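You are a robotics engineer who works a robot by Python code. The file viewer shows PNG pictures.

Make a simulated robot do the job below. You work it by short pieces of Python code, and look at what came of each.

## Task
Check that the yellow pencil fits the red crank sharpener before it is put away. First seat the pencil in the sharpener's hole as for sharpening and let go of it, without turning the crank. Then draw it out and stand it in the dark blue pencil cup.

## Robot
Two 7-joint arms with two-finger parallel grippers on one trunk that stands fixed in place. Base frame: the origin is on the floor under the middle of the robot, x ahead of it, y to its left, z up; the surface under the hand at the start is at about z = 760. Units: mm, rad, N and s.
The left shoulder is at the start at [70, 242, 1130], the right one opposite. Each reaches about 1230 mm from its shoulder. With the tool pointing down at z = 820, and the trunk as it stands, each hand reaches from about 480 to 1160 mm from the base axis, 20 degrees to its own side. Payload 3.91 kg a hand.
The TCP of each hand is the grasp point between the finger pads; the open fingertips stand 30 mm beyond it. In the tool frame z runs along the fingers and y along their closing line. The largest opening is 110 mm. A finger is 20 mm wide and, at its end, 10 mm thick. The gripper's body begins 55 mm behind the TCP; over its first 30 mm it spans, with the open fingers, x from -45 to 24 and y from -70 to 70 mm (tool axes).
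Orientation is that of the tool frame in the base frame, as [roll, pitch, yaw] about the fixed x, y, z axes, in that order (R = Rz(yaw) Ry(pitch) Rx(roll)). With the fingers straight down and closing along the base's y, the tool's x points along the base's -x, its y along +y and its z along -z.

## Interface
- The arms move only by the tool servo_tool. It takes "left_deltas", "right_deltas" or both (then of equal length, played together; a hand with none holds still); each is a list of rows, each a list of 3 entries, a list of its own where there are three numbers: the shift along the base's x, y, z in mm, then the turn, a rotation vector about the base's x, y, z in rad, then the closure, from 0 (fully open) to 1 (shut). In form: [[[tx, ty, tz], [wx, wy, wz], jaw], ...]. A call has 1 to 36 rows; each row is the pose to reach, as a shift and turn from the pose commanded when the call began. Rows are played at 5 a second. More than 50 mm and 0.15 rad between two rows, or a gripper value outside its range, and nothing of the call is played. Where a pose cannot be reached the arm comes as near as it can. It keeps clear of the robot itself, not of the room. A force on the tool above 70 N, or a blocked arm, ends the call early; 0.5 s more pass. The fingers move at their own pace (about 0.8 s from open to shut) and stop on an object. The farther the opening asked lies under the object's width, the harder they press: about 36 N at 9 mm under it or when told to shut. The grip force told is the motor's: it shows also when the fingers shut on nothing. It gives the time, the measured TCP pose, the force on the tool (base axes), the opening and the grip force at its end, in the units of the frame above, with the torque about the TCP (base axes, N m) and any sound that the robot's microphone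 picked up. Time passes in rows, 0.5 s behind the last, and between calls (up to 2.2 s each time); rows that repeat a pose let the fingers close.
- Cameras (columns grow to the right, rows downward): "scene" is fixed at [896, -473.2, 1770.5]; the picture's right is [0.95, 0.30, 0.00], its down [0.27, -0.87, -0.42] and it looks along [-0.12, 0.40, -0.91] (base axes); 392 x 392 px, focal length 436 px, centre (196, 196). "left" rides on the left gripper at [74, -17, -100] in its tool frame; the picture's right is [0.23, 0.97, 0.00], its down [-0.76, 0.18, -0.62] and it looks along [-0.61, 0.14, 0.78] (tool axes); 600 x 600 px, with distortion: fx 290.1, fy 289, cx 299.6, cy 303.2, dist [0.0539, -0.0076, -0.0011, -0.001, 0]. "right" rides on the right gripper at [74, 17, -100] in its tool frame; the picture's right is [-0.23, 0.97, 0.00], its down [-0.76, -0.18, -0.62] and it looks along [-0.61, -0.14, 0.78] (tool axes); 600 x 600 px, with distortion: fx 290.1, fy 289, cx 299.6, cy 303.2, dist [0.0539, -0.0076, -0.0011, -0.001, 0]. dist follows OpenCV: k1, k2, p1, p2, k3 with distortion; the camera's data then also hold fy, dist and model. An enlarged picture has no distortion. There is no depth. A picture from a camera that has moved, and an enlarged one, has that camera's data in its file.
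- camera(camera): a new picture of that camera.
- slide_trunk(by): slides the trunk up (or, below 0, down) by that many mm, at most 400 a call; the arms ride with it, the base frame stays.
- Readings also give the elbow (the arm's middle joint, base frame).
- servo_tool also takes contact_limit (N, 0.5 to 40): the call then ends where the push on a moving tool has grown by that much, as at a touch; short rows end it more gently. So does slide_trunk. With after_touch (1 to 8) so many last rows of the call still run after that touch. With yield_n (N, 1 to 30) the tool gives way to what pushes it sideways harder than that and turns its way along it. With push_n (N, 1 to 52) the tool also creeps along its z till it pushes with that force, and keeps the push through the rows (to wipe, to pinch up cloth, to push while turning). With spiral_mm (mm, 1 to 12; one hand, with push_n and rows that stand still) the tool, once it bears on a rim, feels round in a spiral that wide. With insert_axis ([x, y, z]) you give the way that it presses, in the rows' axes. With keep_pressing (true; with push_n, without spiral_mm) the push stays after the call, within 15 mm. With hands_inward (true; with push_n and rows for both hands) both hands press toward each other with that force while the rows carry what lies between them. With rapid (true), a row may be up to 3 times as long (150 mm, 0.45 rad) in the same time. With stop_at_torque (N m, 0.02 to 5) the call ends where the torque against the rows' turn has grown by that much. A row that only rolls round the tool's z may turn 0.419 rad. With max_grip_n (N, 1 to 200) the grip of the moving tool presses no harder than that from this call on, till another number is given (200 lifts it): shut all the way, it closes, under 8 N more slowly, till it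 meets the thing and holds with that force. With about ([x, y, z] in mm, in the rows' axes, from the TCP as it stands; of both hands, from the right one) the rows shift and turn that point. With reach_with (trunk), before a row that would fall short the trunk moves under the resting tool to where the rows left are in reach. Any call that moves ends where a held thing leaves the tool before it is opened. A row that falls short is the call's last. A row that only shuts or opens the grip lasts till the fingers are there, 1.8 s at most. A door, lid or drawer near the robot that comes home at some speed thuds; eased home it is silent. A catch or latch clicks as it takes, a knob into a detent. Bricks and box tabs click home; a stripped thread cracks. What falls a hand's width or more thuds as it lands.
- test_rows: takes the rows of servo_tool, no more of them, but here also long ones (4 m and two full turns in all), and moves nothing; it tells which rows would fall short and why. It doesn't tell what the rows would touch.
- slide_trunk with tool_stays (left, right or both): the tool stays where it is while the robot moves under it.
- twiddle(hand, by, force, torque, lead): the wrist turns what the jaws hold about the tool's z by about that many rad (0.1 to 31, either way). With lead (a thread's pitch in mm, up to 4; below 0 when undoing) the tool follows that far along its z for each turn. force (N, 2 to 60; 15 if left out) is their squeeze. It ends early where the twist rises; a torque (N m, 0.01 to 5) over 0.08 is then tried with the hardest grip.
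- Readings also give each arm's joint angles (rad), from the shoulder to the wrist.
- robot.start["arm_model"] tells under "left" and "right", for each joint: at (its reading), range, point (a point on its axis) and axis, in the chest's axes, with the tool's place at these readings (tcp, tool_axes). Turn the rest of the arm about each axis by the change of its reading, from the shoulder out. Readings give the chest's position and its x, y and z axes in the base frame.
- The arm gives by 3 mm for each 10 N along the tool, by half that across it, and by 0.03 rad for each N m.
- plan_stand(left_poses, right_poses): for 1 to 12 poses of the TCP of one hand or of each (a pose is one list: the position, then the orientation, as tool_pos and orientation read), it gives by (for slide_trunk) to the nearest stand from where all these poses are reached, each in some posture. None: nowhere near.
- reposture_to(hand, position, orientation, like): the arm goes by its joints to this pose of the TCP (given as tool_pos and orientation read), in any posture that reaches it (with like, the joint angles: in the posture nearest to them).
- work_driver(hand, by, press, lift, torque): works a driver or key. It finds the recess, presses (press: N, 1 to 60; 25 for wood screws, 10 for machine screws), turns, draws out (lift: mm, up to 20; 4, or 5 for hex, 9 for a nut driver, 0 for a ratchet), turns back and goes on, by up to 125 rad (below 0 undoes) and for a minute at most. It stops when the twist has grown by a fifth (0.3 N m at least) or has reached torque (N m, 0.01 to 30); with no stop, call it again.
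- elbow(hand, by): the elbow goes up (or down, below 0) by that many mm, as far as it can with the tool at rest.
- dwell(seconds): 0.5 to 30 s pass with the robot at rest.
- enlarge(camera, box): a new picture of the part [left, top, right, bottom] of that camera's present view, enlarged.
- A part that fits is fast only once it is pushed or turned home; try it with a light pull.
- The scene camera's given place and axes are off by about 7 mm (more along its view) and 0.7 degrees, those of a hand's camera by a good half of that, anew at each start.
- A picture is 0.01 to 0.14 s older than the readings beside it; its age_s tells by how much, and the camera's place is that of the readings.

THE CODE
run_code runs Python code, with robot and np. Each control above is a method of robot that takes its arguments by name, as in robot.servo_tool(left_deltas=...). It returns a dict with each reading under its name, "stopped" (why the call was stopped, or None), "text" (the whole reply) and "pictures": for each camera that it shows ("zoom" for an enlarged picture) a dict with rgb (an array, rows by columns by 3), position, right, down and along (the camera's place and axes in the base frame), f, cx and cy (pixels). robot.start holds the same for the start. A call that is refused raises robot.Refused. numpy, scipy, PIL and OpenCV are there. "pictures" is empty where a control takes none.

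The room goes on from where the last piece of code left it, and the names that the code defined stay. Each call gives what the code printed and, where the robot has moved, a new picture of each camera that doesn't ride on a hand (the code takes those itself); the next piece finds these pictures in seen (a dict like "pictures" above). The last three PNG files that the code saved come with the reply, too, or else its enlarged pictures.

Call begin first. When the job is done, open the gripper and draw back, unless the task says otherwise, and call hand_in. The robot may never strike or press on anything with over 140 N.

Request:
begin()

```text
The code runs in /workdir/runs/start0.
clock: 0.0
left_tool_pos: [606.9, 203.0, 1098.3]
left_orientation: [3.138, -0.001, -3.141]
left_wrist_force: [0.3, 0.6, 0.7]
left_wrist_torque: [0.02, 0.01, 0.0]
left_grip_width: 109.8
left_gripper_force: 0.0
left_joint angles: [1.374, 0.85, -0.974, 2.168, 1.712, -2.011, 1.309]
left_elbow: [448.0, 630.0, 1077.5]
right_tool_pos: [742.3, -451.1, 1139.0]
right_orientation: [3.141, -0.002, -3.141]
right_wrist_force: [0.6, 0.3, -0.1]
right_wrist_torque: [0.01, -0.01, -0.02]
right_grip_width: 109.9
right_gripper_force: 0.2
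right_joint angles: [-0.539, 2.251, 0.529, 1.754, 2.117, -1.36, 0.482]
right_elbow: [280.7, -648.7, 1416.6]
trunk travel left (down, up): [-575.0, 365.0]
chest position: [9.4, 0.3, 1129.6]
chest axes: [[1.0, 0.0004, -0.0085], [-0.0004, 1.0, 0.0009], [0.0085, -0.0009, 1.0]]
at 0 s; pictures: scene
```

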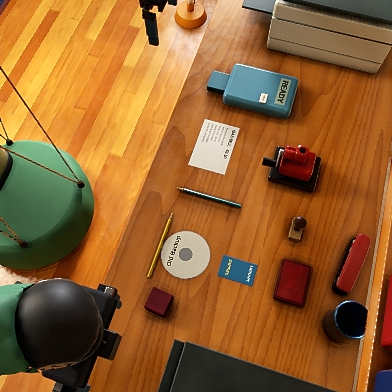

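```python
from PIL import Image
import json
def save(p,name):
    Image.fromarray(np.asarray(p['rgb']).astype('uint8')).save(name)
print(robot.start.keys())
print(robot.start['arm_model'])
r=robot.enlarge(camera='scene',box=[0,0,392,392]); p=r['pictures']['zoom']; print({k:v for k,v in p.items() if k!='rgb'}, p['rgb'].shape); save(p,'a.png')
r=robot.camera(camera='left'); p=r['pictures']['left']; save(p,'b.png');print({k:v for k,v in p.items() if k!='rgb'})
r=robot.camera(camera='right'); p=r['pictures']['right']; save(p,'c.png');print({k:v for k,v in p.items() if k!='rgb'})
```

```text
dict_keys(['stopped', 'text', 'clock', 'left_tool_pos', 'left_orientation', 'left_wrist_force', 'left_wrist_torque', 'left_grip_width', 'left_gripper_force', 'left_joint angles', 'left_elbow', 'right_tool_pos', 'right_orientation', 'right_wrist_force', 'right_wrist_torque', 'right_grip_width', 'right_gripper_force', 'right_joint angles', 'right_elbow', 'trunk travel left (down, up)', 'chest position', 'chest axes', 'pictures', 'arm_model'])
{'left': {'at': [1.37375, 0.8505, -0.97389, 2.16752, 1.71217, -2.01132, 1.30865], 'range': [[-1.15192, 2.96706], [-0.40143, 2.56563], [-2.56563, 2.56563], [0.03491, 2.51327], [-2.86234, 2.86234], [-2.00713, 2.00713], [-3.00197, 3.00197]], 'point': [[60.4, 156.9, 1.1], [60.4, 243.5, 1.0], [165.5, 365.5, -19.1], [437.4, 629.7, -50.0], [508.6, 501.9, 24.1], [586.0, 205.5, 170.2], [586.9, 205.4, 115.2]], 'axis': [[0.0, -1.0, 0.0009], [0.1874, 0.0009, 0.9823], [-0.648, -0.7514, 0.1243], [0.2599, -0.3716, -0.8913], [-0.2281, 0.8733, -0.4306], [-0.9656, -0.2597, -0.0153], [-0.016, 0.0006, 0.9999]], 'slides': [False, False, False, False, False, False, False], 'tcp': [589.1, 205.3, -19.8], 'tool_axes': [[-0.9999, -0.0006, -0.016], [-0.0006, 1.0, -0.0006], [0.016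, -0.0006, -0.9999]]}, 'right': {'at': [-0.53896, 2.25078, 0.52849, 1.75475, 2.11674, -1.35891, 0.48189], 'range': [[-1.15192, 2.96706], [-0.40143, 2.56563], [-2.56563, 2.56563], [0.03491, 2.51327], [-2.86234, 2.86234], [-2.00713, 2.00713], [-3.00197, 3.00197]], 'point': [[60.4, -154.8, 1.4], [60.4, -241.5, 1.5], [112.0, -367.5, 89.6], [267.4, -649.9, 291.6], [424.3, -603.6, 279.3], [719.3, -449.6, 212.6], [720.2, -449.6, 157.6]], 'axis': [[0.0, -1.0, 0.0009], [-0.8626, 0.0005, 0.5059], [0.3181, -0.777, 0.5432], [-0.0953, 0.5438, 0.8338], [0.8691, 0.4538, -0.1966], [0.4642, -0.8857, 0.0079], [0.0161, -0.0005, -0.9999]], 'slides': [False, False, False, False, False, False, False], 'tcp': [722.4, -449.7, 22.6], 'tool_axes': [[-0.9999, -0.001, -0.0161], [-0.001, 1.0, -0.0005], [0.0161, -0.0005, -0.9999]]}}
{'position': array([ 896. , -473.2, 1770.5]), 'right': array([0.9541, 0.2996, 0.    ]), 'down': array([ 0.2725, -0.8676, -0.4159]), 'along': array([-0.1246,  0.3968, -0.9094]), 'f': 435.9, 'cx': 196.0, 'cy': 196.0, 'age_s': 0.106} (392, 392, 3)
{'position': array([ 534.9,  186.2, 1199.3]), 'right': array([-0.2283,  0.9736,  0.0017]), 'down': array([0.762 , 0.1776, 0.6227]), 'along': array([ 0.606 ,  0.1435, -0.7824]), 'f': 290.1, 'cx': 299.6, 'cy': 303.2, 'fy': 289.0, 'dist': array([ 0.0539, -0.0076, -0.0011, -0.001 ,  0.    ]), 'model': 'radial', 'age_s': 0.1}
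{'position': array([ 669.4, -434.2, 1238.3]), 'right': array([2.271e-01, 9.739e-01, 1.000e-04]), 'down': array([ 0.7632, -0.178 ,  0.6211]), 'along': array([ 0.6049, -0.1409, -0.7837]), 'f': 290.1, 'cx': 299.6, 'cy': 303.2, 'fy': 289.0, 'dist': array([ 0.0539, -0.0076, -0.0011, -0.001 ,  0.    ]), 'model': 'radial', 'age_s': 0.087}
at 0 s; pictures: a.png, b.png, c.png
```

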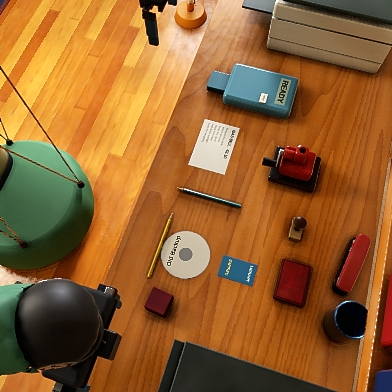

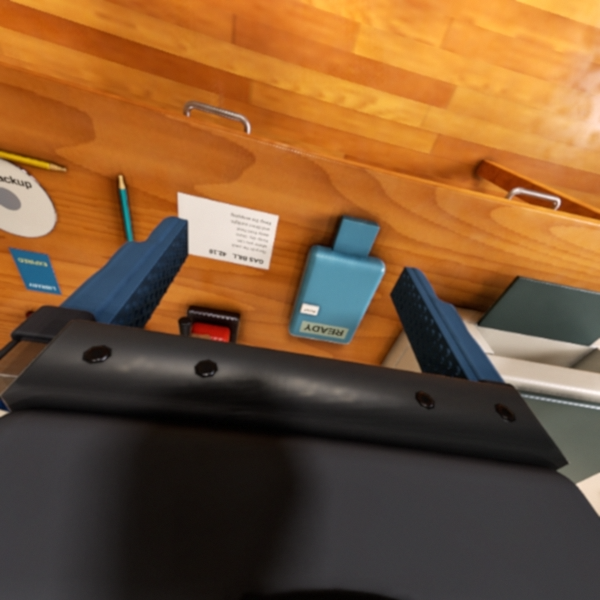

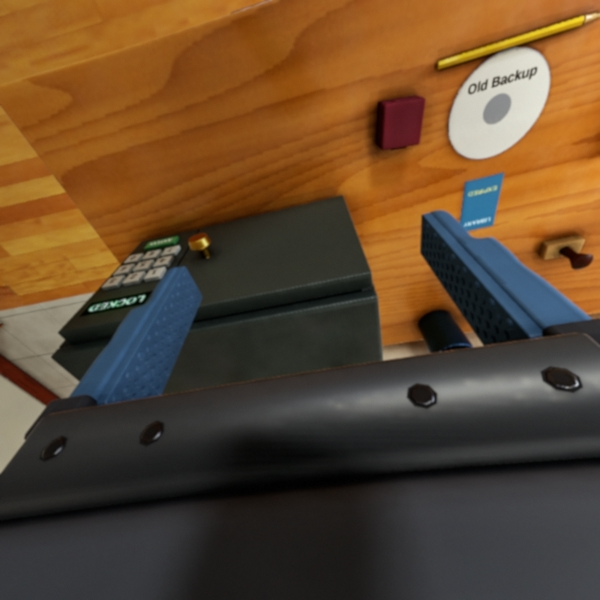

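```python
def zoom(cam,box,name=None):
    r=robot.enlarge(camera=cam,box=box); p=r['pictures']['zoom']
    if name:
        im=Image.fromarray(np.asarray(p['rgb']).astype('uint8'))
        if im.width<700: im=im.resize((im.width*2,im.height*2),Image.LANCZOS)
        im.save(name)
    return p
z1=zoom('scene',[255,130,330,205],'a.png')
z2=zoom('scene',[130,200,220,290],'b.png')
z3=zoom('scene',[270,240,392,362],'c.png')
for z in (z1,z2,z3): print({k:v for k,v in z.items() if k!='rgb'}, z['rgb'].shape)
```

```text
{'position': array([ 896. , -473.2, 1770.5]), 'right': array([0.9541, 0.2996, 0.    ]), 'down': array([ 0.2725, -0.8676, -0.4159]), 'along': array([-0.1246,  0.3968, -0.9094]), 'f': 2278.5, 'cx': -308.4, 'cy': 345.0, 'age_s': 0.106} (392, 392, 3)
{'position': array([ 896. , -473.2, 1770.5]), 'right': array([0.9541, 0.2996, 0.    ]), 'down': array([ 0.2725, -0.8676, -0.4159]), 'along': array([-0.1246,  0.3968, -0.9094]), 'f': 1898.8, 'cx': 287.5, 'cy': -17.4, 'age_s': 0.106} (392, 392, 3)
{'position': array([ 896. , -473.2, 1770.5]), 'right': array([0.9541, 0.2996, 0.    ]), 'down': array([ 0.2725, -0.8676, -0.4159]), 'along': array([-0.1246,  0.3968, -0.9094]), 'f': 1400.7, 'cx': -237.8, 'cy': -141.4, 'age_s': 0.106} (392, 392, 3)
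at 0 s; pictures: a.png, b.png, c.png
```

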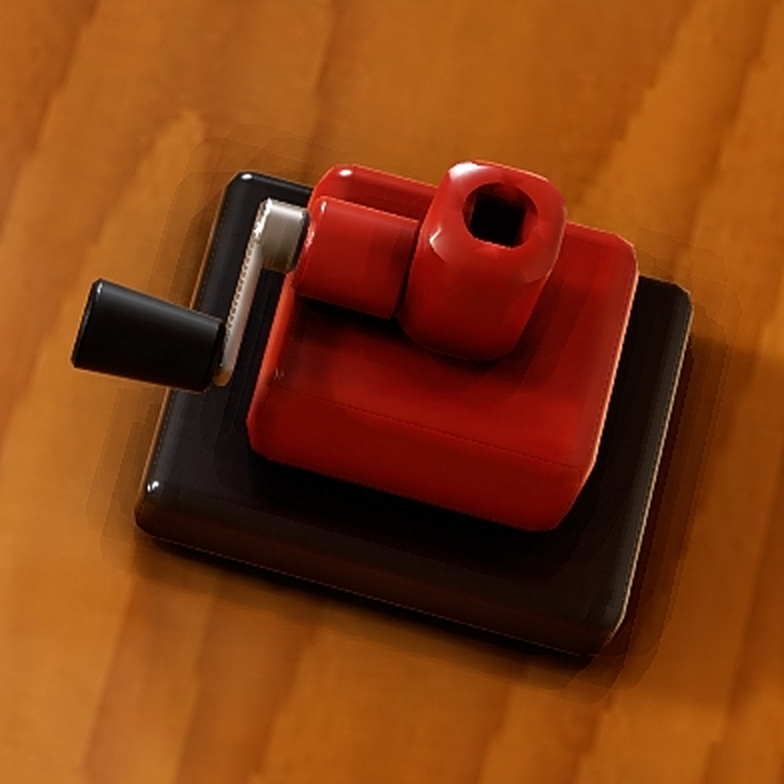

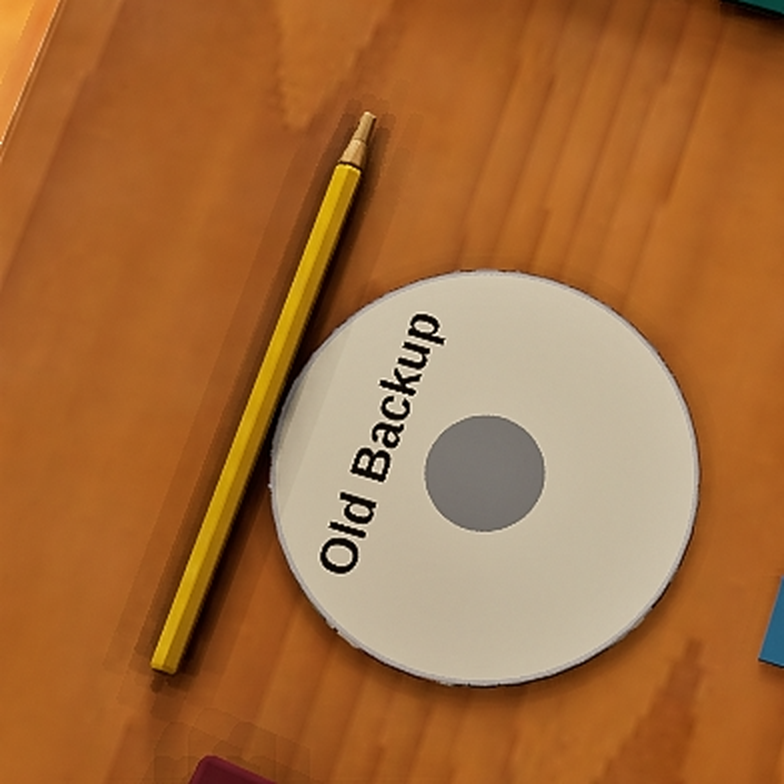

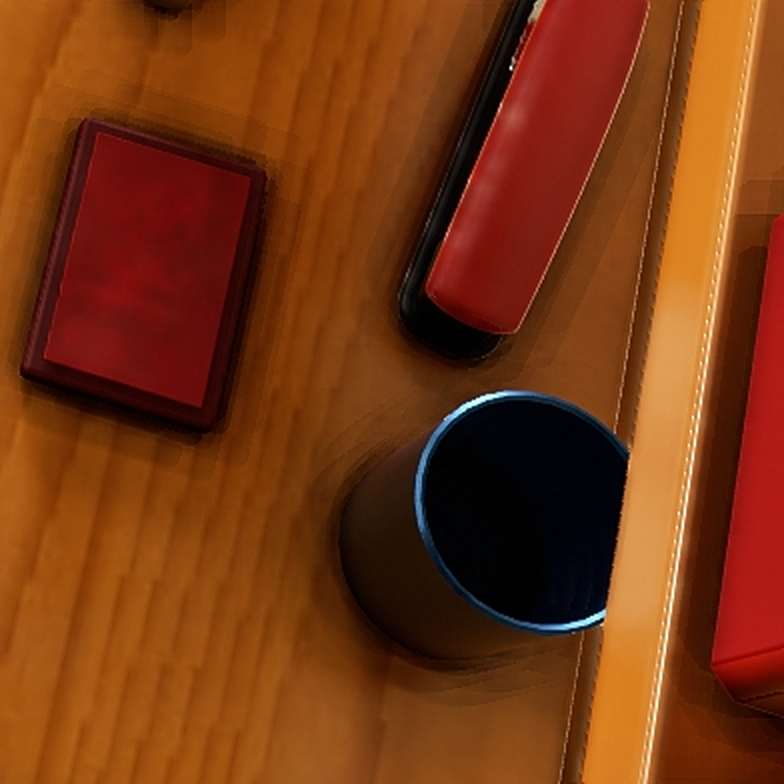

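```python
import cv2
from scipy.spatial.transform import Rotation as Rot
def ray(p,u,v):
    if 'dist' in p and p.get('dist') is not None:
        K=np.array([[p['f'],0,p['cx']],[0,p.get('fy',p['f']),p['cy']],[0,0,1]])
        x,y=cv2.undistortPoints(np.array([[[u,v]]],float),K,np.array(p['dist']))[0,0]
    else:
        x=(u-p['cx'])/p['f']; y=(v-p['cy'])/p.get('fy',p['f'])
    d=np.array(p['along'])+x*np.array(p['right'])+y*np.array(p['down'])
    return np.array(p['position'],float), d/np.linalg.norm(d)
def onz(p,u,v,z):
    o,d=ray(p,u,v); return o+d*(z-o[2])/d[2]
def proj(p,X):
    d=np.array(X,float)-p['position']; x=d@p['right']/(d@p['along']); y=d@p['down']/(d@p['along'])
    if 'dist' in p:
        k1,k2,p1,p2,k3=p['dist']; r2=x*x+y*y; f=1+k1*r2+k2*r2*r2
        x,y=x*f+2*p1*x*y+p2*(r2+2*x*x), y*f+p1*(r2+2*y*y)+2*p2*x*y
    return np.array([p['cx']+p['f']*x,p['cy']+p.get('fy',p['f'])*y])
def tri(rays):
    A=np.zeros((3,3));b=np.zeros(3)
    for o,d in rays:
        M=np.eye(3)-np.outer(d,d);A+=M;b+=M@o
    X=np.linalg.solve(A,b)
    return X,[float(np.linalg.norm(np.cross(X-o,d))) for o,d in rays]
np.set_printoptions(precision=3,suppress=True)
print('tip',onz(z2,370/2,113/2,764),'butt',onz(z2,163/2,668/2,764))
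print('cd',onz(z2,485/2,474/2,761),onz(z2,272/2,474/2,761),onz(z2,700/2,474/2,761))
for z in (820,840,860,880): print('hole',onz(z1,500/2,213/2,z))
print('base',[onz(z1,u/2,v/2,760) for u,v in [(138,535),(600,658)]])
for z in (840,860,880): print('cup',onz(z3,535/2,512/2,z))
print('cupbase',onz(z3,450/2,550/2,760))
S=robot.start['pictures']['scene']
for n,(u,v) in dict(safe=(175,341),safe2=(330,392),edge1=(220,0),edge2=(85,392),sh1=(392,200),sh2=(355,392),pr=(267,48),pr2=(378,72),box=(158,303)).items(): print(n,onz(S,u,v,760))
zoom('scene',[196,196,392,392],'a.png')
zoom('right',[300,150,600,450],'b.png')
zoom('left',[0,100,300,400],'c.png')
```

```text
tip [716.034 -96.017 764.   ] butt [ 714.694 -265.307  764.   ]
cd [ 780.208 -187.167  761.   ] [ 724.233 -204.743  761.   ] [ 836.708 -169.425  761.   ]
hole [984.589 142.678 820.   ]
hole [982.725 129.719 840.   ]
hole [980.861 116.76  860.   ]
hole [978.997 103.801 880.   ]
base [array([923.275,  64.002, 760.   ]), array([1038.965,   65.104,  760.   ])]
cup [1164.9   -238.873  840.   ]
cup [1159.121 -243.909  860.   ]
cup [1153.341 -248.946  880.   ]
cupbase [1161.723 -240.52   760.   ]
safe [ 818.922 -382.77   760.   ]
safe2 [1164.409 -382.152  760.   ]
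edge1 [623.793 650.624 760.   ]
edge2 [ 670.17 -537.35  760.  ]
sh1 [1235.601  106.125  760.   ]
sh2 [1214.842 -366.315  760.   ]
pr [814.817 500.445 760.   ]
pr2 [1146.674  508.696  760.   ]
box [ 755.254 -315.641  760.   ]
at 0 s; pictures: a.png, b.png, c.png
```

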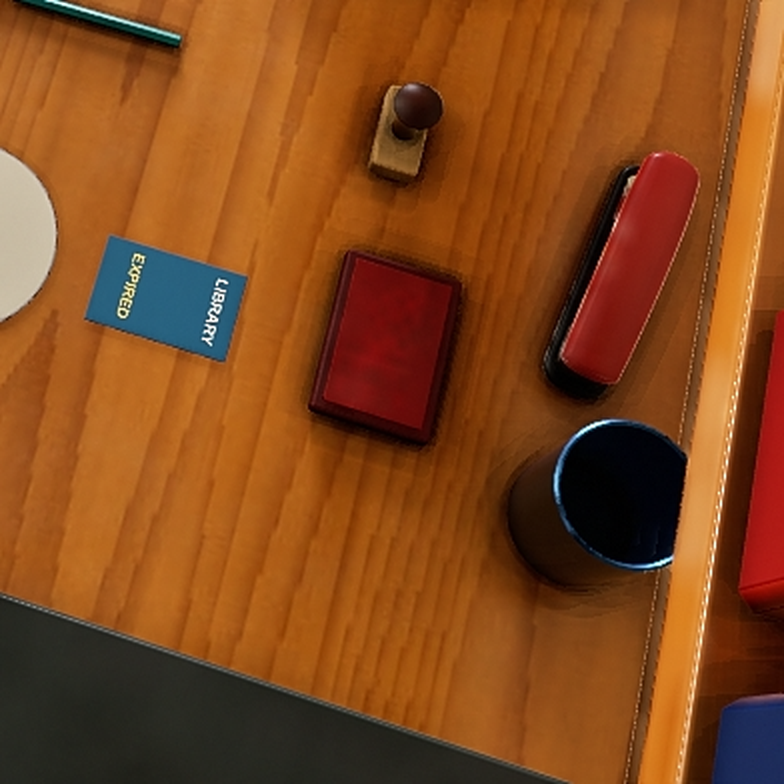

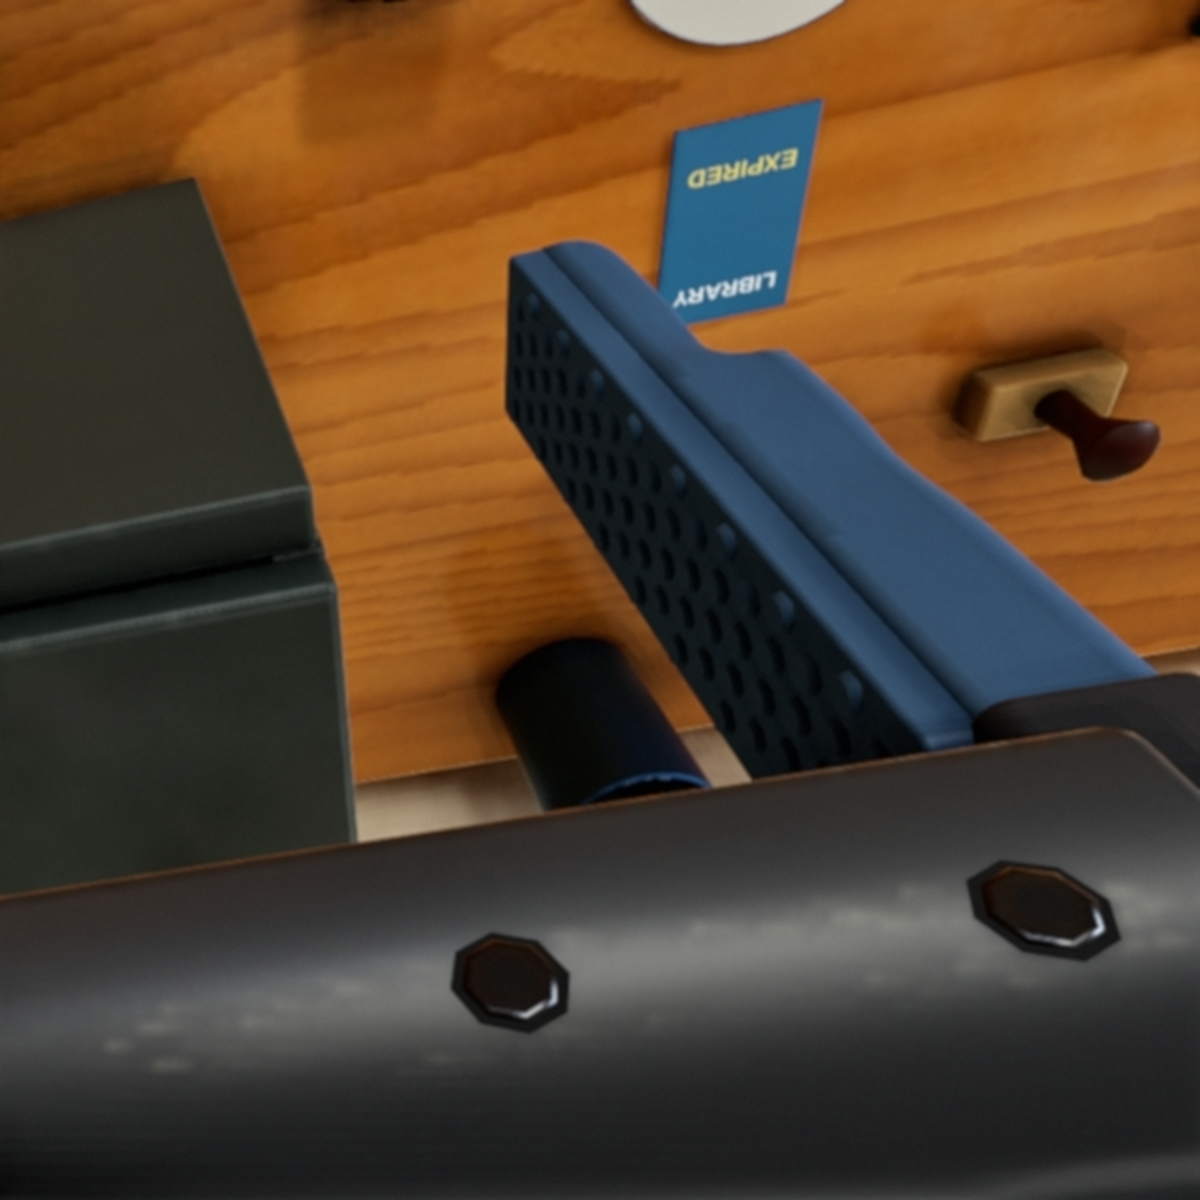

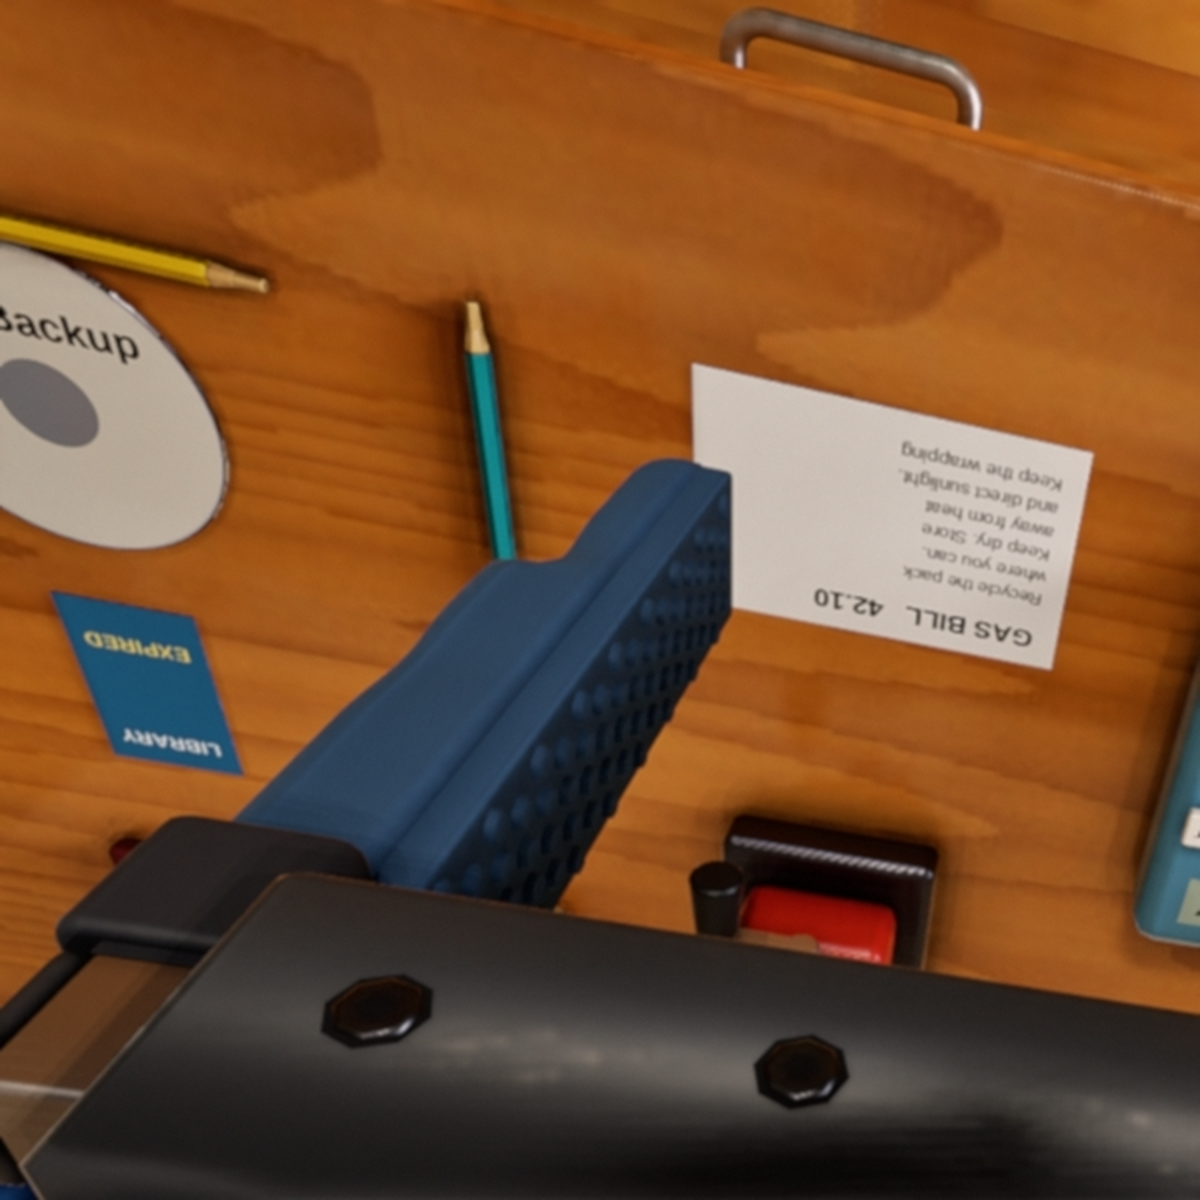

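```python
st={}
def upd(r):
    for k,v in r.items():
        if k not in('pictures','text'): st[k]=v
    return r
upd(robot.start)
def pos(h): return np.array(st[h+'_tool_pos'],float)
def ori(h): return Rot.from_euler('xyz',st[h+'_orientation'])
jaw={'left':0.0,'right':0.0}
def mkrows(h,P=None,R=None,j=None,step=30,astep=0.1,hold=0,n=None):
    dP=np.zeros(3) if P is None else np.array(P,float)-pos(h)
    w=np.zeros(3) if R is None else (R*ori(h).inv()).as_rotvec()
    if n is None: n=max(1,int(np.ceil(max(np.linalg.norm(dP)/step,np.linalg.norm(w)/astep))))
    jj=jaw[h] if j is None else j
    rows=[[(dP*(i+1)/n).tolist(),(w*(i+1)/n).tolist(),float(jj)] for i in range(n)]
    return rows+[rows[-1]]*hold
def rep(h,r):
    print(h,'t',r.get('clock'),'pos',r[h+'_tool_pos'],'ori',r[h+'_orientation'],'F',r[h+'_wrist_force'],'T',r[h+'_wrist_torque'],'w',r[h+'_grip_width'],'gf',r[h+'_gripper_force'],'stopped',r['stopped'])
    print('   q',r[h+'_joint angles'],'elbow',r[h+'_elbow'],'chest',r.get('chest position'))
    extra=[l for l in r['text'].split('\n') if not any(l.startswith(s) for s in ('left_','right_','clock','chest','trunk'))]
    if extra: print('   ',extra)
def go(h,P=None,R=None,j=None,step=30,astep=0.1,hold=0,n=None,**kw):
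    rows=mkrows(h,P,R,j,step,astep,hold,n)
    r=upd(robot.servo_tool(**{h+'_deltas':rows},**kw))
    if j is not None: jaw[h]=j
    rep(h,r); return r
def test(h,P=None,R=None,step=30,astep=0.1):
    r=robot.test_rows(**{h+'_deltas':mkrows(h,P,R,None,step,astep)}); print(r['text']); return r
def frame(z,x):
    z=np.array(z,float);z/=np.linalg.norm(z);x=np.array(x,float);x-=z*(x@z);x/=np.linalg.norm(x)
    return Rot.from_matrix(np.c_[x,np.cross(z,x),z])
def cam(c,name=None):
    p=robot.camera(camera=c)['pictures'][c]
    if name: save(p,name)
    return p
a=np.radians(55)
RL=frame([np.sin(a)*np.cos(-0.5),np.sin(a)*np.sin(-0.5),-np.cos(a)],[0,0,-1])
test('left',[720,150,1100],RL)
```

```text
every row is in reach
at 0 s; pictures: scene
```

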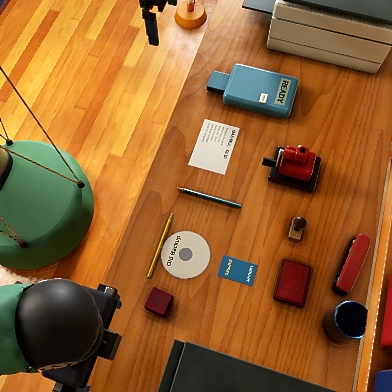

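```python
go('left',[720,150,1100],RL)
L1=cam('left','a.png')
```

```text
left t 3.4 pos [720.7, 152.5, 1101.7] ori [-3.138, 0.96, 2.644] F [0.1, -0.6, 0.4] T [0.0, 0.04, -0.05] w 109.8 gf 0.1 stopped None
   q [1.251, 0.948, -1.005, 2.262, 0.956, -1.201, 0.775] elbow [402.8, 664.6, 1043.1] chest [9.8, -1.1, 1130.8]
    ["left joints allow a turn about the tool's z of: [4.014, -3.142]"]
at 3 s; pictures: scene, a.png
```

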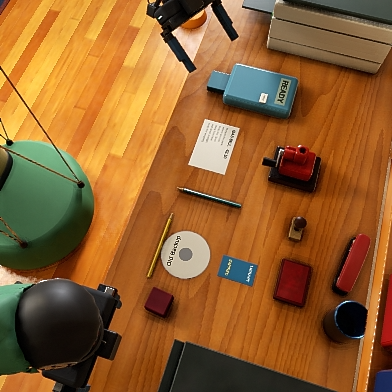

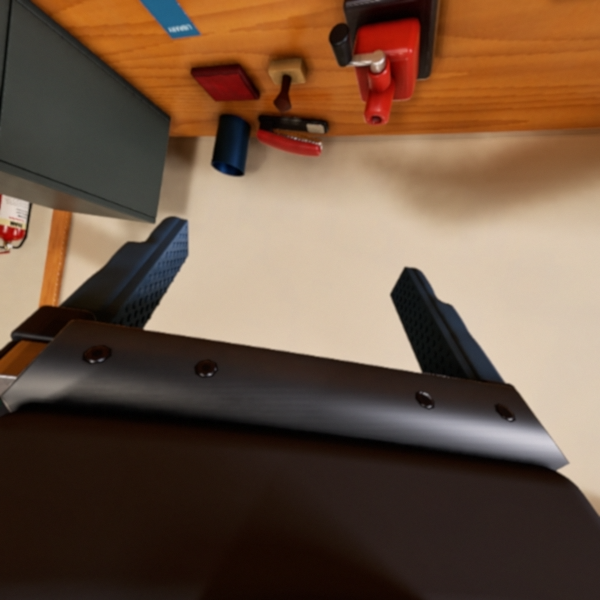

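```python
Lz1=zoom('left',[320,0,460,140],'a.png')
Lz2=zoom('left',[170,80,290,200],'b.png')
print(Lz1['rgb'].shape)
a=np.radians(85)
RL2=frame([np.sin(a)*np.cos(-0.5),np.sin(a)*np.sin(-0.5),-np.cos(a)],[0,0,-1])
go('left',[720,150,1130],RL2)
L2=cam('left','c.png')
```

```text
(600, 600, 3)
left t 5.1 pos [718.3, 149.0, 1130.5] ori [-3.137, 1.483, 2.646] F [-0.7, 0.0, 0.0] T [0.0, 0.01, 0.02] w 109.8 gf 0.1 stopped None
   q [1.021, 0.97, -0.885, 2.342, 0.382, -0.86, 1.0] elbow [362.9, 672.3, 978.8] chest [8.8, -1.6, 1128.7]
    ["left joints allow a turn about the tool's z of: [5.236, -3.316]"]
at 5 s; pictures: scene, a.png, b.png, c.png
```

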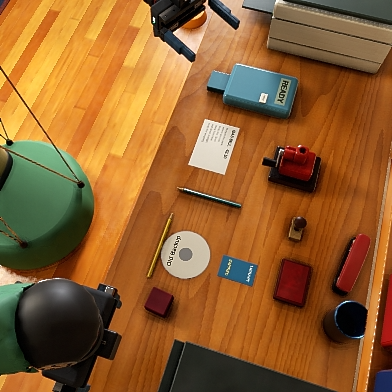

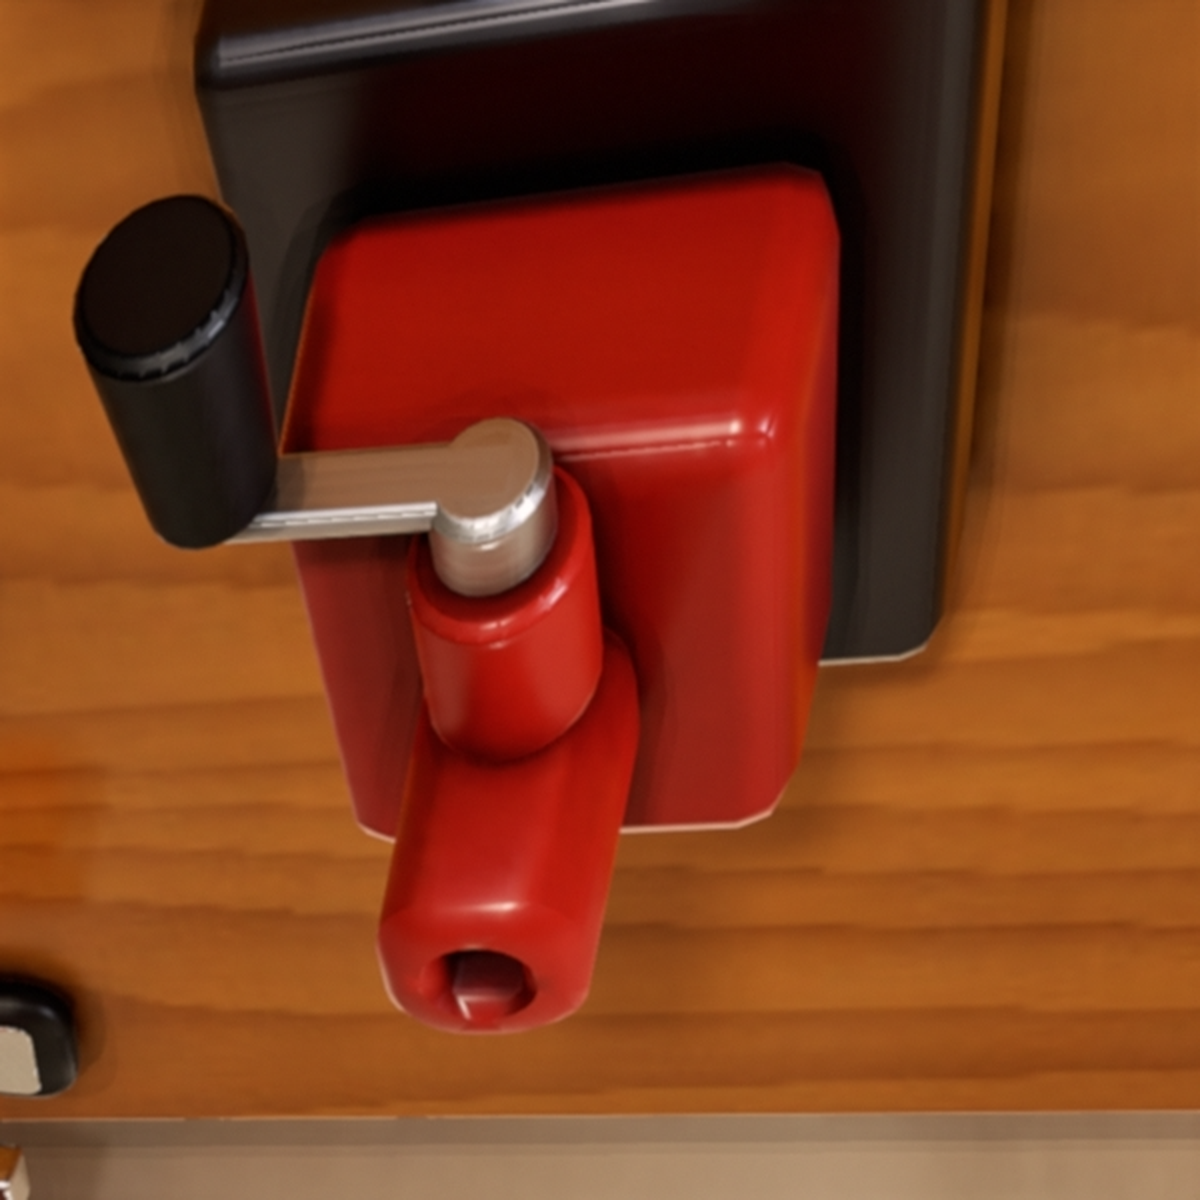

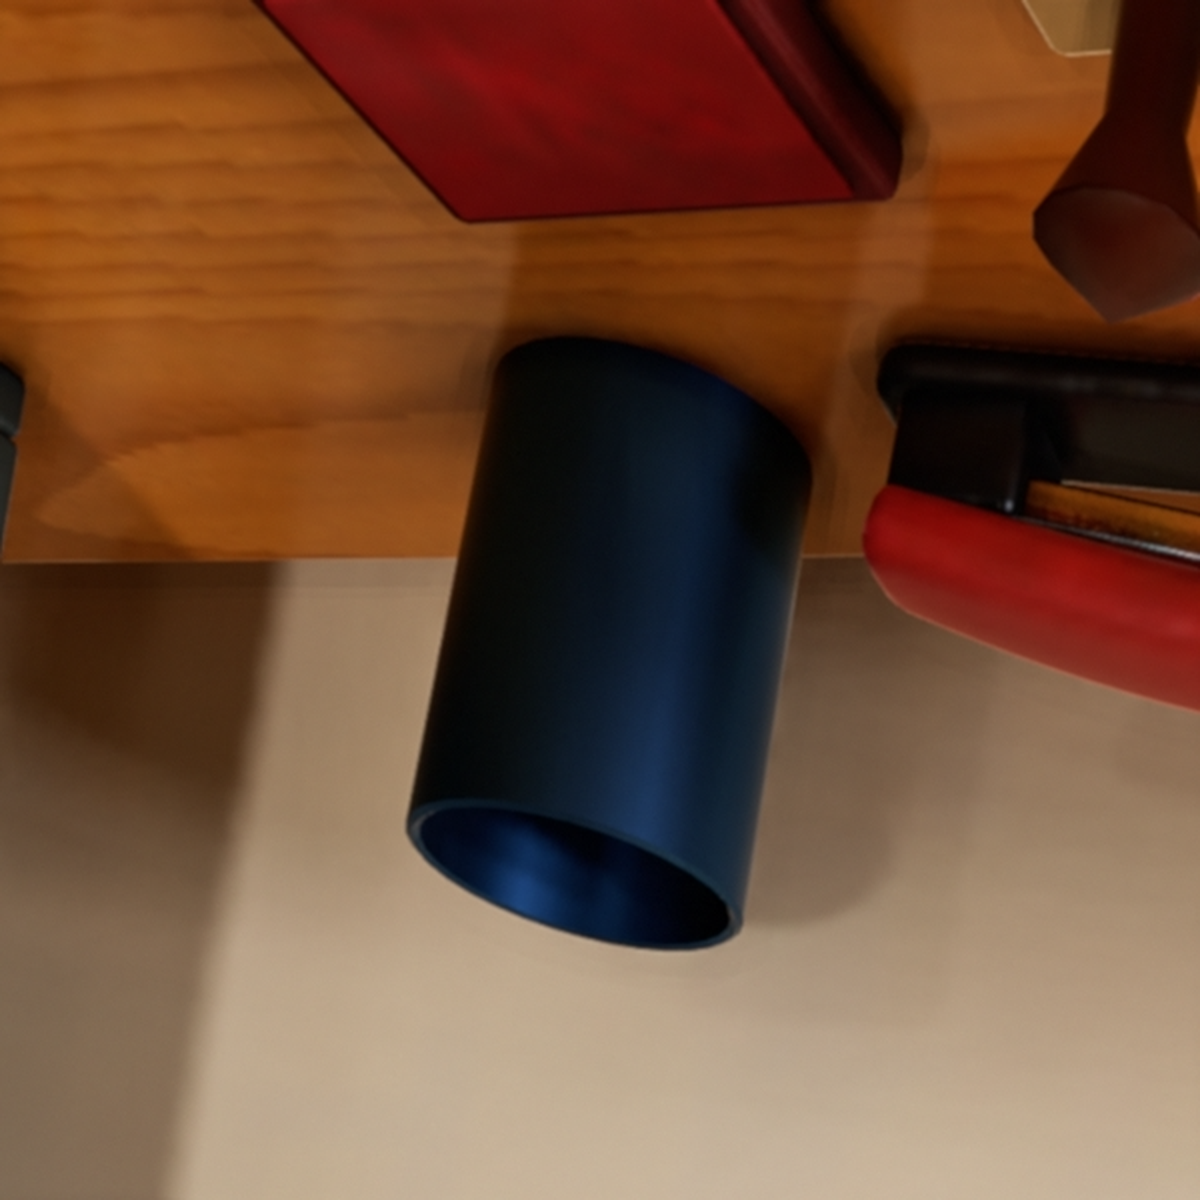

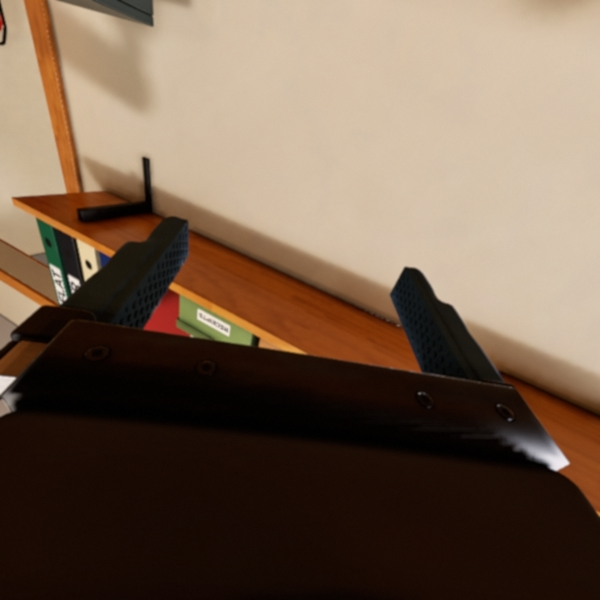

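```python
print('hole',tri([ray(z1,500/2,213/2),ray(Lz1,478/2,985/2)]))
print('cup',tri([ray(z3,535/2,512/2),ray(Lz2,574/2,873/2)]))
print('crank knob end',tri([ray(z1,85/2,322/2),ray(Lz1,160/2,283/2)]))
print('hub',tri([ray(z1,262/2,232/2),ray(Lz1,493/2,472/2)]))
# shelf edge: plane from scene and plane from L2
def plane(p,a,b):
    o,d1=ray(p,*a);_,d2=ray(p,*b);n=np.cross(d1,d2);return n/np.linalg.norm(n),o
n,o=plane(z3,(700/2,0),(582/2,784/2))
for uv in [(13,198),(110,252),(200,298),(300,349)]:
    oo,d=ray(L2,*uv);print('shelf',oo+d*((o-oo)@n)/(d@n))
for uv in [(170,137),(400,135),(590,129)]: print('back edge',onz(L1,*uv,760))
print('safe base',onz(L1,170,120,760), 'safe top',[onz(L1,155,222,z) for z in (950,1000,1030)])
```

```text
hole (array([979.658, 108.415, 872.87 ]), [0.005712148521722728, 0.005712148521665663])
cup (array([1159.225, -243.719,  863.258]), [1.358853576945829, 1.3588535769459138])
crank knob end (array([896.512,  73.003, 838.397]), [0.2553081465034806, 0.2553081465031087])
hub (array([930.331, 108.998, 837.967]), [0.12596258995474435, 0.12596258995464268])
shelf [1006.311 -748.485 1419.902]
shelf [1005.362 -415.55  1426.403]
shelf [1007.272 -159.803 1423.079]
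shelf [1009.377   74.702 1418.914]
back edge [1226.611 -497.039  760.   ]
back edge [1219.226  107.965  760.   ]
back edge [1220.486  397.991  760.   ]
safe base [1154.218 -423.923  760.   ] safe top [array([1469.237, -778.442,  950.   ]), array([1178.815, -451.6  , 1000.   ]), array([1004.563, -255.495, 1030.   ])]
at 5 s; pictures: none, as the robot has not moved
```

```python
Rp=frame([0,0,-1],[0,1,0])
def Rins(psi,al=0):
    return frame([np.cos(al)*np.cos(psi),np.cos(al)*np.sin(psi),-np.sin(al)],[0,0,-1])
def seqrows(h,poses,j=0):
    return [[(np.array(P,float)-pos(h)).tolist(),(R*ori(h).inv()).as_rotvec().tolist(),j] for P,R in poses]
ps=[([715,-235,1080],Rp),([715,-235,900],Rp),([715,-235,791],Rp),([715,-235,1000],Rp),([850,-100,1060],Rins(0.35)),([955,99,1040],Rins(0.35)),([955,99,960],Rins(0.35)),([955,99,1060],Rins(0.35)),([1132,-244,1060],Rins(0.1)),([1132,-244,910],Rins(0.1))]
print(robot.test_rows(right_deltas=seqrows('right',ps))['text'])
```

```text
right hand would fall short: row 6, 7, 8, 9, 10 (row 6: joint 1, 2 at its end (1 is at the shoulder); short by 170.0 mm and 0.0 rad; another posture of the arm reaches the last pose; with reach_with the robot looks for a place from which the rows are in reach)
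at 5 s; pictures: scene
```

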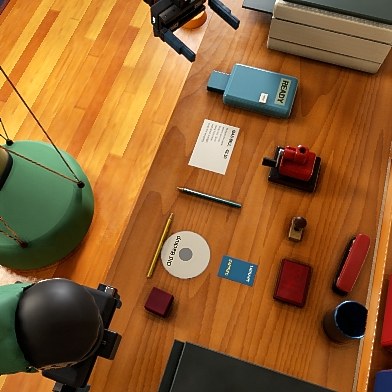

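```python
from scipy.optimize import least_squares
AM=robot.start['arm_model']
def fk(h,q,full=False):
    m=AM[h];R=np.eye(3);t=np.zeros(3);pts=[]
    for i in range(7):
        a=np.array(m['axis'][i]);p=np.array(m['point'][i]);pts.append(R@p+t)
        Ri=Rot.from_rotvec(a/np.linalg.norm(a)*(q[i]-m['at'][i])).as_matrix()
        t=t+R@(p-Ri@p);R=R@Ri
    C=np.array(st['chest axes']).T;c=np.array(st['chest position'])
    P=C@(R@np.array(m['tcp'])+t)+c; Rt=C@R@np.array(m['tool_axes']).T
    if full: return P,Rt,[C@p+c for p in pts]
    return P,Rt
print(fk('left',st['left_joint angles']),pos('left'),ori('left').as_matrix())
def ik(h,P,R,q0,w=0.5):
    lo,hi=np.array(AM[h]['range']).T
    def f(q):
        p,r=fk(h,q);return np.r_[p-P,300*(Rot.from_matrix(r)*R.inv()).as_rotvec(),w*(q-q0)]
    s=least_squares(f,np.clip(q0,lo+.02,hi-.02),bounds=(lo+.01,hi-.01));return s.x,np.linalg.norm(s.fun[:6])
for q0 in ([1.0,0.9,0.9,2.0,-1.5,-1.5,0],[0.5,1.3,0.9,1.8,1.5,1.5,0],[0.3,1.5,0.8,1.7,2.0,-1.4,0.5]):
    q=np.array(q0,float);print('--')
    for P,R in ps:
        q,e=ik('right',np.array(P,float),R,q);print(P,q,round(e,1),fk('right',q,True)[2][3].round())
```

```text
(array([ 709.419,  147.659, 1136.524]), array([[-0.069,  0.481,  0.874],
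       [ 0.041,  0.877, -0.48 ],
       [-0.997,  0.003, -0.08 ]])) [ 718.3  149.  1130.5] [[-0.077  0.48   0.874]
 [ 0.042  0.878 -0.478]
 [-0.996 -0.    -0.088]]
--
[715, -235, 1080] [ 0.788 -0.391  0.279  1.948 -0.889 -1.997  0.871] 184.4 [452. -46. 800.]
[715, -235, 900] [ 0.526 -0.391  0.262  1.972 -0.666 -1.997  1.039] 115.3 [353. -46. 712.]
[715, -235, 791] [ 0.434 -0.391  0.291  1.918 -0.587 -1.997  1.09 ] 65.4 [313. -47. 687.]
[715, -235, 1000] [ 0.652 -0.391  0.258  1.979 -0.772 -1.997  0.962] 156.4 [403. -46. 751.]
[850, -100, 1060] [ 0.554  0.215 -0.318  2.033  0.216 -0.903  0.214] 0.0 [ 379. -347.  697.]
[955, 99, 1040] [ 0.691 -0.096 -0.434  1.638 -0.068 -0.75   0.253] 0.0 [ 437. -176.  737.]
[955, 99, 960] [ 0.603 -0.088 -0.439  1.6   -0.106 -0.629  0.263] 0.0 [ 402. -180.  706.]
[955, 99, 1060] [ 0.713 -0.102 -0.429  1.644 -0.059 -0.778  0.246] 0.0 [ 446. -173.  746.]
[1132, -244, 1060] [ 0.901  0.214 -0.271  1.287  0.167 -0.562  0.203] 0.0 [ 507. -348.  828.]
[1132, -244, 910] [ 0.772  0.186 -0.254  1.198  0.116 -0.356  0.2  ] 0.0 [ 467. -334.  773.]
--
[715, -235, 1080] [ 1.354  0.81  -1.011  1.913 -1.582  1.997 -0.512] 0.0 [ 460. -613. 1064.]
[715, -235, 900] [ 1.152  0.854 -1.116  1.947 -1.779  1.788 -0.563] 0.0 [ 423. -629.  990.]
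[715, -235, 791] [ 1.042  0.852 -1.181  1.908 -1.899  1.659 -0.596] 0.0 [ 406. -628.  949.]
[715, -235, 1000] [ 1.268  0.839 -1.065  1.943 -1.663  1.899 -0.533] 0.0 [ 442. -624. 1032.]
[850, -100, 1060] [ 0.55   0.204 -0.288  2.029 -2.852  0.905 -2.992] 11.5 [ 378. -342.  695.]
[955, 99, 1040] [ 0.756  0.036 -0.484  1.62  -2.852  0.715 -2.992] 59.0 [ 464. -245.  759.]
[955, 99, 960] [ 0.679  0.058 -0.511  1.581 -2.852  0.592 -2.992] 61.9 [ 434. -257.  729.]
[955, 99, 1060] [ 0.777  0.029 -0.477  1.626 -2.852  0.744 -2.992] 58.2 [ 472. -242.  767.]
[1132, -244, 1060] [ 0.914  0.251 -0.302  1.277 -2.852  0.548 -2.992] 16.4 [ 508. -367.  836.]
[1132, -244, 910] [ 0.795  0.251 -0.331  1.183 -2.852  0.334 -2.992] 20.5 [ 470. -366.  786.]
--
[715, -235, 1080] [-0.633  2.556  0.57   1.913  2.238 -1.084  2.331] 0.0 [ 367. -525. 1483.]
[715, -235, 900] [-0.887  2.556  0.551  1.947  1.991 -0.879  2.482] 0.0 [ 447. -526. 1397.]
[715, -235, 791] [-1.077  2.556  0.573  1.909  1.817 -0.802  2.581] 0.0 [ 490. -525. 1321.]
[715, -235, 1000] [-0.813  2.467  0.681  1.943  2.033 -1.083  2.459] 0.0 [ 406. -562. 1410.]
[850, -100, 1060] [-1.011  2.556  0.711  2.034 -0.272 -0.987  2.374] 0.0 [ 477. -522. 1353.]
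[955, 99, 1040] [-1.142  2.556  0.989  1.893 -0.114 -0.698  2.118] 155.6 [ 503. -516. 1306.]
[955, 99, 960] [-1.142  2.556  0.894  1.915 -0.209 -0.697  2.224] 187.6 [ 503. -518. 1303.]
[955, 99, 1060] [-1.142  2.556  1.014  1.887 -0.087 -0.697  2.088] 148.6 [ 503. -516. 1307.]
[1132, -244, 1060] [-1.142  2.556  0.765  1.435 -0.218 -0.599  2.383] 59.1 [ 503. -521. 1299.]
[1132, -244, 910] [-1.142  2.556  0.596  1.526 -0.349 -0.652  2.582] 130.4 [ 502. -525. 1294.]
at 5 s; pictures: none, as the robot has not moved
```

```python
r=upd(robot.elbow(hand='right',by=-300));rep('right',r)
print(robot.test_rows(right_deltas=seqrows('right',ps))['text'])
```

```text
right t 7.4 pos [742.1, -451.7, 1137.6] ori [3.141, -0.002, -3.141] F [-0.2, -0.3, 0.9] T [0.02, 0.03, 0.0] w 109.9 gf 0.2 stopped None
   q [-1.105, 2.025, 1.36, 1.754, 1.805, -1.733, 0.634] elbow [313.4, -712.3, 1242.1] chest [9.3, -1.6, 1128.5]
    ['right hand out of reach, approached as far as the arm can: row 1']
right hand would fall short: row 6, 7, 8, 9, 10 (row 6: joint 1, 2 at its end (1 is at the shoulder); short by 170.0 mm and 0.0 rad; another posture of the arm reaches the last pose; with reach_with the robot looks for a place from which the rows are in reach)
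at 7 s; pictures: scene
```

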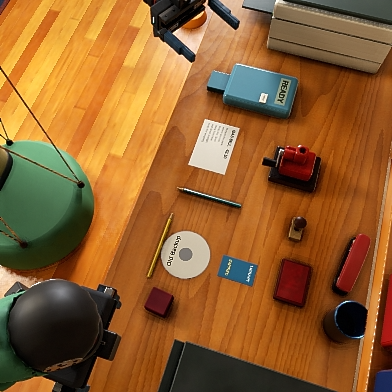

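```python
a=np.radians(55);az=-0.7
RL=frame([np.sin(a)*np.cos(az),np.sin(a)*np.sin(az),-np.cos(a)],[0,0,-1])
test('left',[740,330,1100],RL)
go('left',[740,330,1100],RL)
test('right',[620,-330,1120])
go('right',[620,-330,1120])
```

```text
every row is in reach
left t 9.8 pos [739.7, 328.7, 1098.9] ori [-3.141, 0.965, 2.437] F [0.2, -0.3, -1.0] T [0.04, 0.01, -0.02] w 109.8 gf 0.1 stopped None
   q [1.25, 1.285, -1.026, 2.107, 1.504, -0.853, 0.124] elbow [248.0, 751.4, 1088.1] chest [8.8, 0.2, 1129.6]
    ["left joints allow a turn about the tool's z of: [3.142, -2.793]"]
every row is in reach
right t 12.2 pos [619.5, -332.3, 1122.0] ori [-3.141, -0.002, -3.141] F [-0.8, 0.2, 0.3] T [-0.02, 0.0, 0.0] w 109.9 gf 0.1 stopped None
   q [-0.768, 2.053, 1.011, 2.108, 1.951, -1.543, 0.913] elbow [277.5, -708.6, 1317.4] chest [6.7, -0.0, 1128.4]
    ["right joints allow a turn about the tool's z of: [2.094, -3.84]"]
at 12 s; pictures: scene
```

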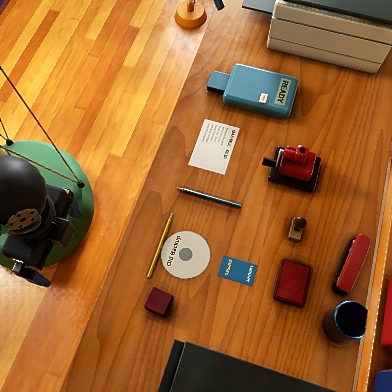

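```python
Pt=np.array([640,-270,1080.])
Rt=frame([0.25,0.1,-1],[-1,0.6,0])
qt,e=ik('right',Pt,Rt,np.array([1.25,0.9,-1.03,2.05,1.5,-1.8,1.6]));print(qt,e)
q0=np.array(st['right_joint angles'])
for s in np.linspace(0,1,11):
    P,R,pts=fk('right',q0+(qt-q0)*s,True);print(round(s,1),P.round(),pts[3].round(),pts[5].round())
```

```text
[ 1.29   1.026 -0.943  2.185  1.496 -1.771  1.638] 0.00017211256362593063
0.0 [ 609. -332. 1129.] [ 275. -706. 1317.] [ 607. -332. 1319.]
0.1 [ 593. -407. 1139.] [ 209. -733. 1308.] [ 583. -402. 1329.]
0.2 [ 573. -466. 1136.] [ 154. -756. 1278.] [ 558. -463. 1326.]
0.3 [ 556. -507. 1121.] [ 117. -771. 1233.] [ 536. -509. 1310.]
0.4 [ 548. -525. 1098.] [ 100. -780. 1179.] [ 524. -536. 1286.]
0.5 [ 551. -521. 1073.] [ 107. -782. 1125.] [ 525. -542. 1260.]
0.6 [ 565. -496. 1053.] [ 135. -777. 1077.] [ 537. -525. 1239.]
0.7 [ 586. -453. 1043.] [ 181. -764. 1043.] [ 556. -488. 1227.]
0.8 [ 609. -398. 1045.] [ 240. -745. 1028.] [ 576. -433. 1229.]
0.9 [ 628. -335. 1058.] [ 304. -720. 1036.] [ 590. -364. 1242.]
1.0 [ 640. -270. 1080.] [ 367. -689. 1067.] [ 594. -288. 1263.]
at 12 s; pictures: none, as the robot has not moved
```

```python
r=upd(robot.reposture_to(hand='right',position=Pt.tolist(),orientation=Rt.as_euler('xyz').tolist(),like=qt.tolist()));rep('right',r)
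ps=[([715,-235,950],Rp),([715,-235,900],Rp),([715,-235,791],Rp),([715,-235,1000],Rp),([850,-100,1060],Rins(0.35)),([955,99,1040],Rins(0.35)),([955,99,960],Rins(0.35)),([955,99,1060],Rins(0.35)),([1132,-244,1060],Rins(0.1)),([1132,-244,910],Rins(0.1))]
print(robot.test_rows(right_deltas=seqrows('right',ps))['text'])
```

```text
right t 21.6 pos [639.8, -269.0, 1079.3] ori [2.924, 0.151, 2.568] F [0.8, 0.4, 0.1] T [-0.02, -0.03, -0.02] w 109.9 gf 0.0 stopped None
   q [1.527, 1.098, -1.213, 2.21, 1.566, -1.635, 1.656] elbow [346.3, -709.5, 1132.2] chest [8.2, 0.6, 1128.6]
every row is in reach
at 22 s; pictures: scene
```

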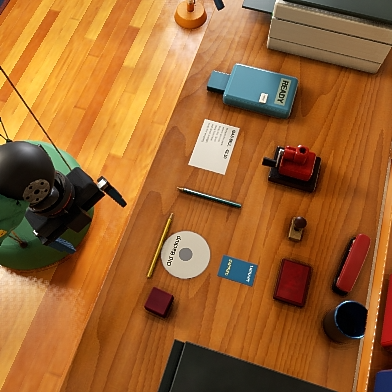

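```python
go('right',[715,-200,900],Rp,j=0.6,hold=1)
R1=cam('right','a.png')
```

```text
right t 24.1 pos [713.8, -200.5, 901.2] ori [-3.131, 0.005, 1.567] F [0.8, 1.0, 0.4] T [0.02, 0.05, -0.03] w 44.4 gf 0.1 stopped None
   q [1.368, 0.853, -1.375, 1.967, 1.464, -1.665, 2.669] elbow [445.7, -626.1, 1058.0] chest [9.8, 1.0, 1126.5]
    ["right joints allow a turn about the tool's z of: [0.349, -5.585]"]
at 24 s; pictures: scene, a.png
```

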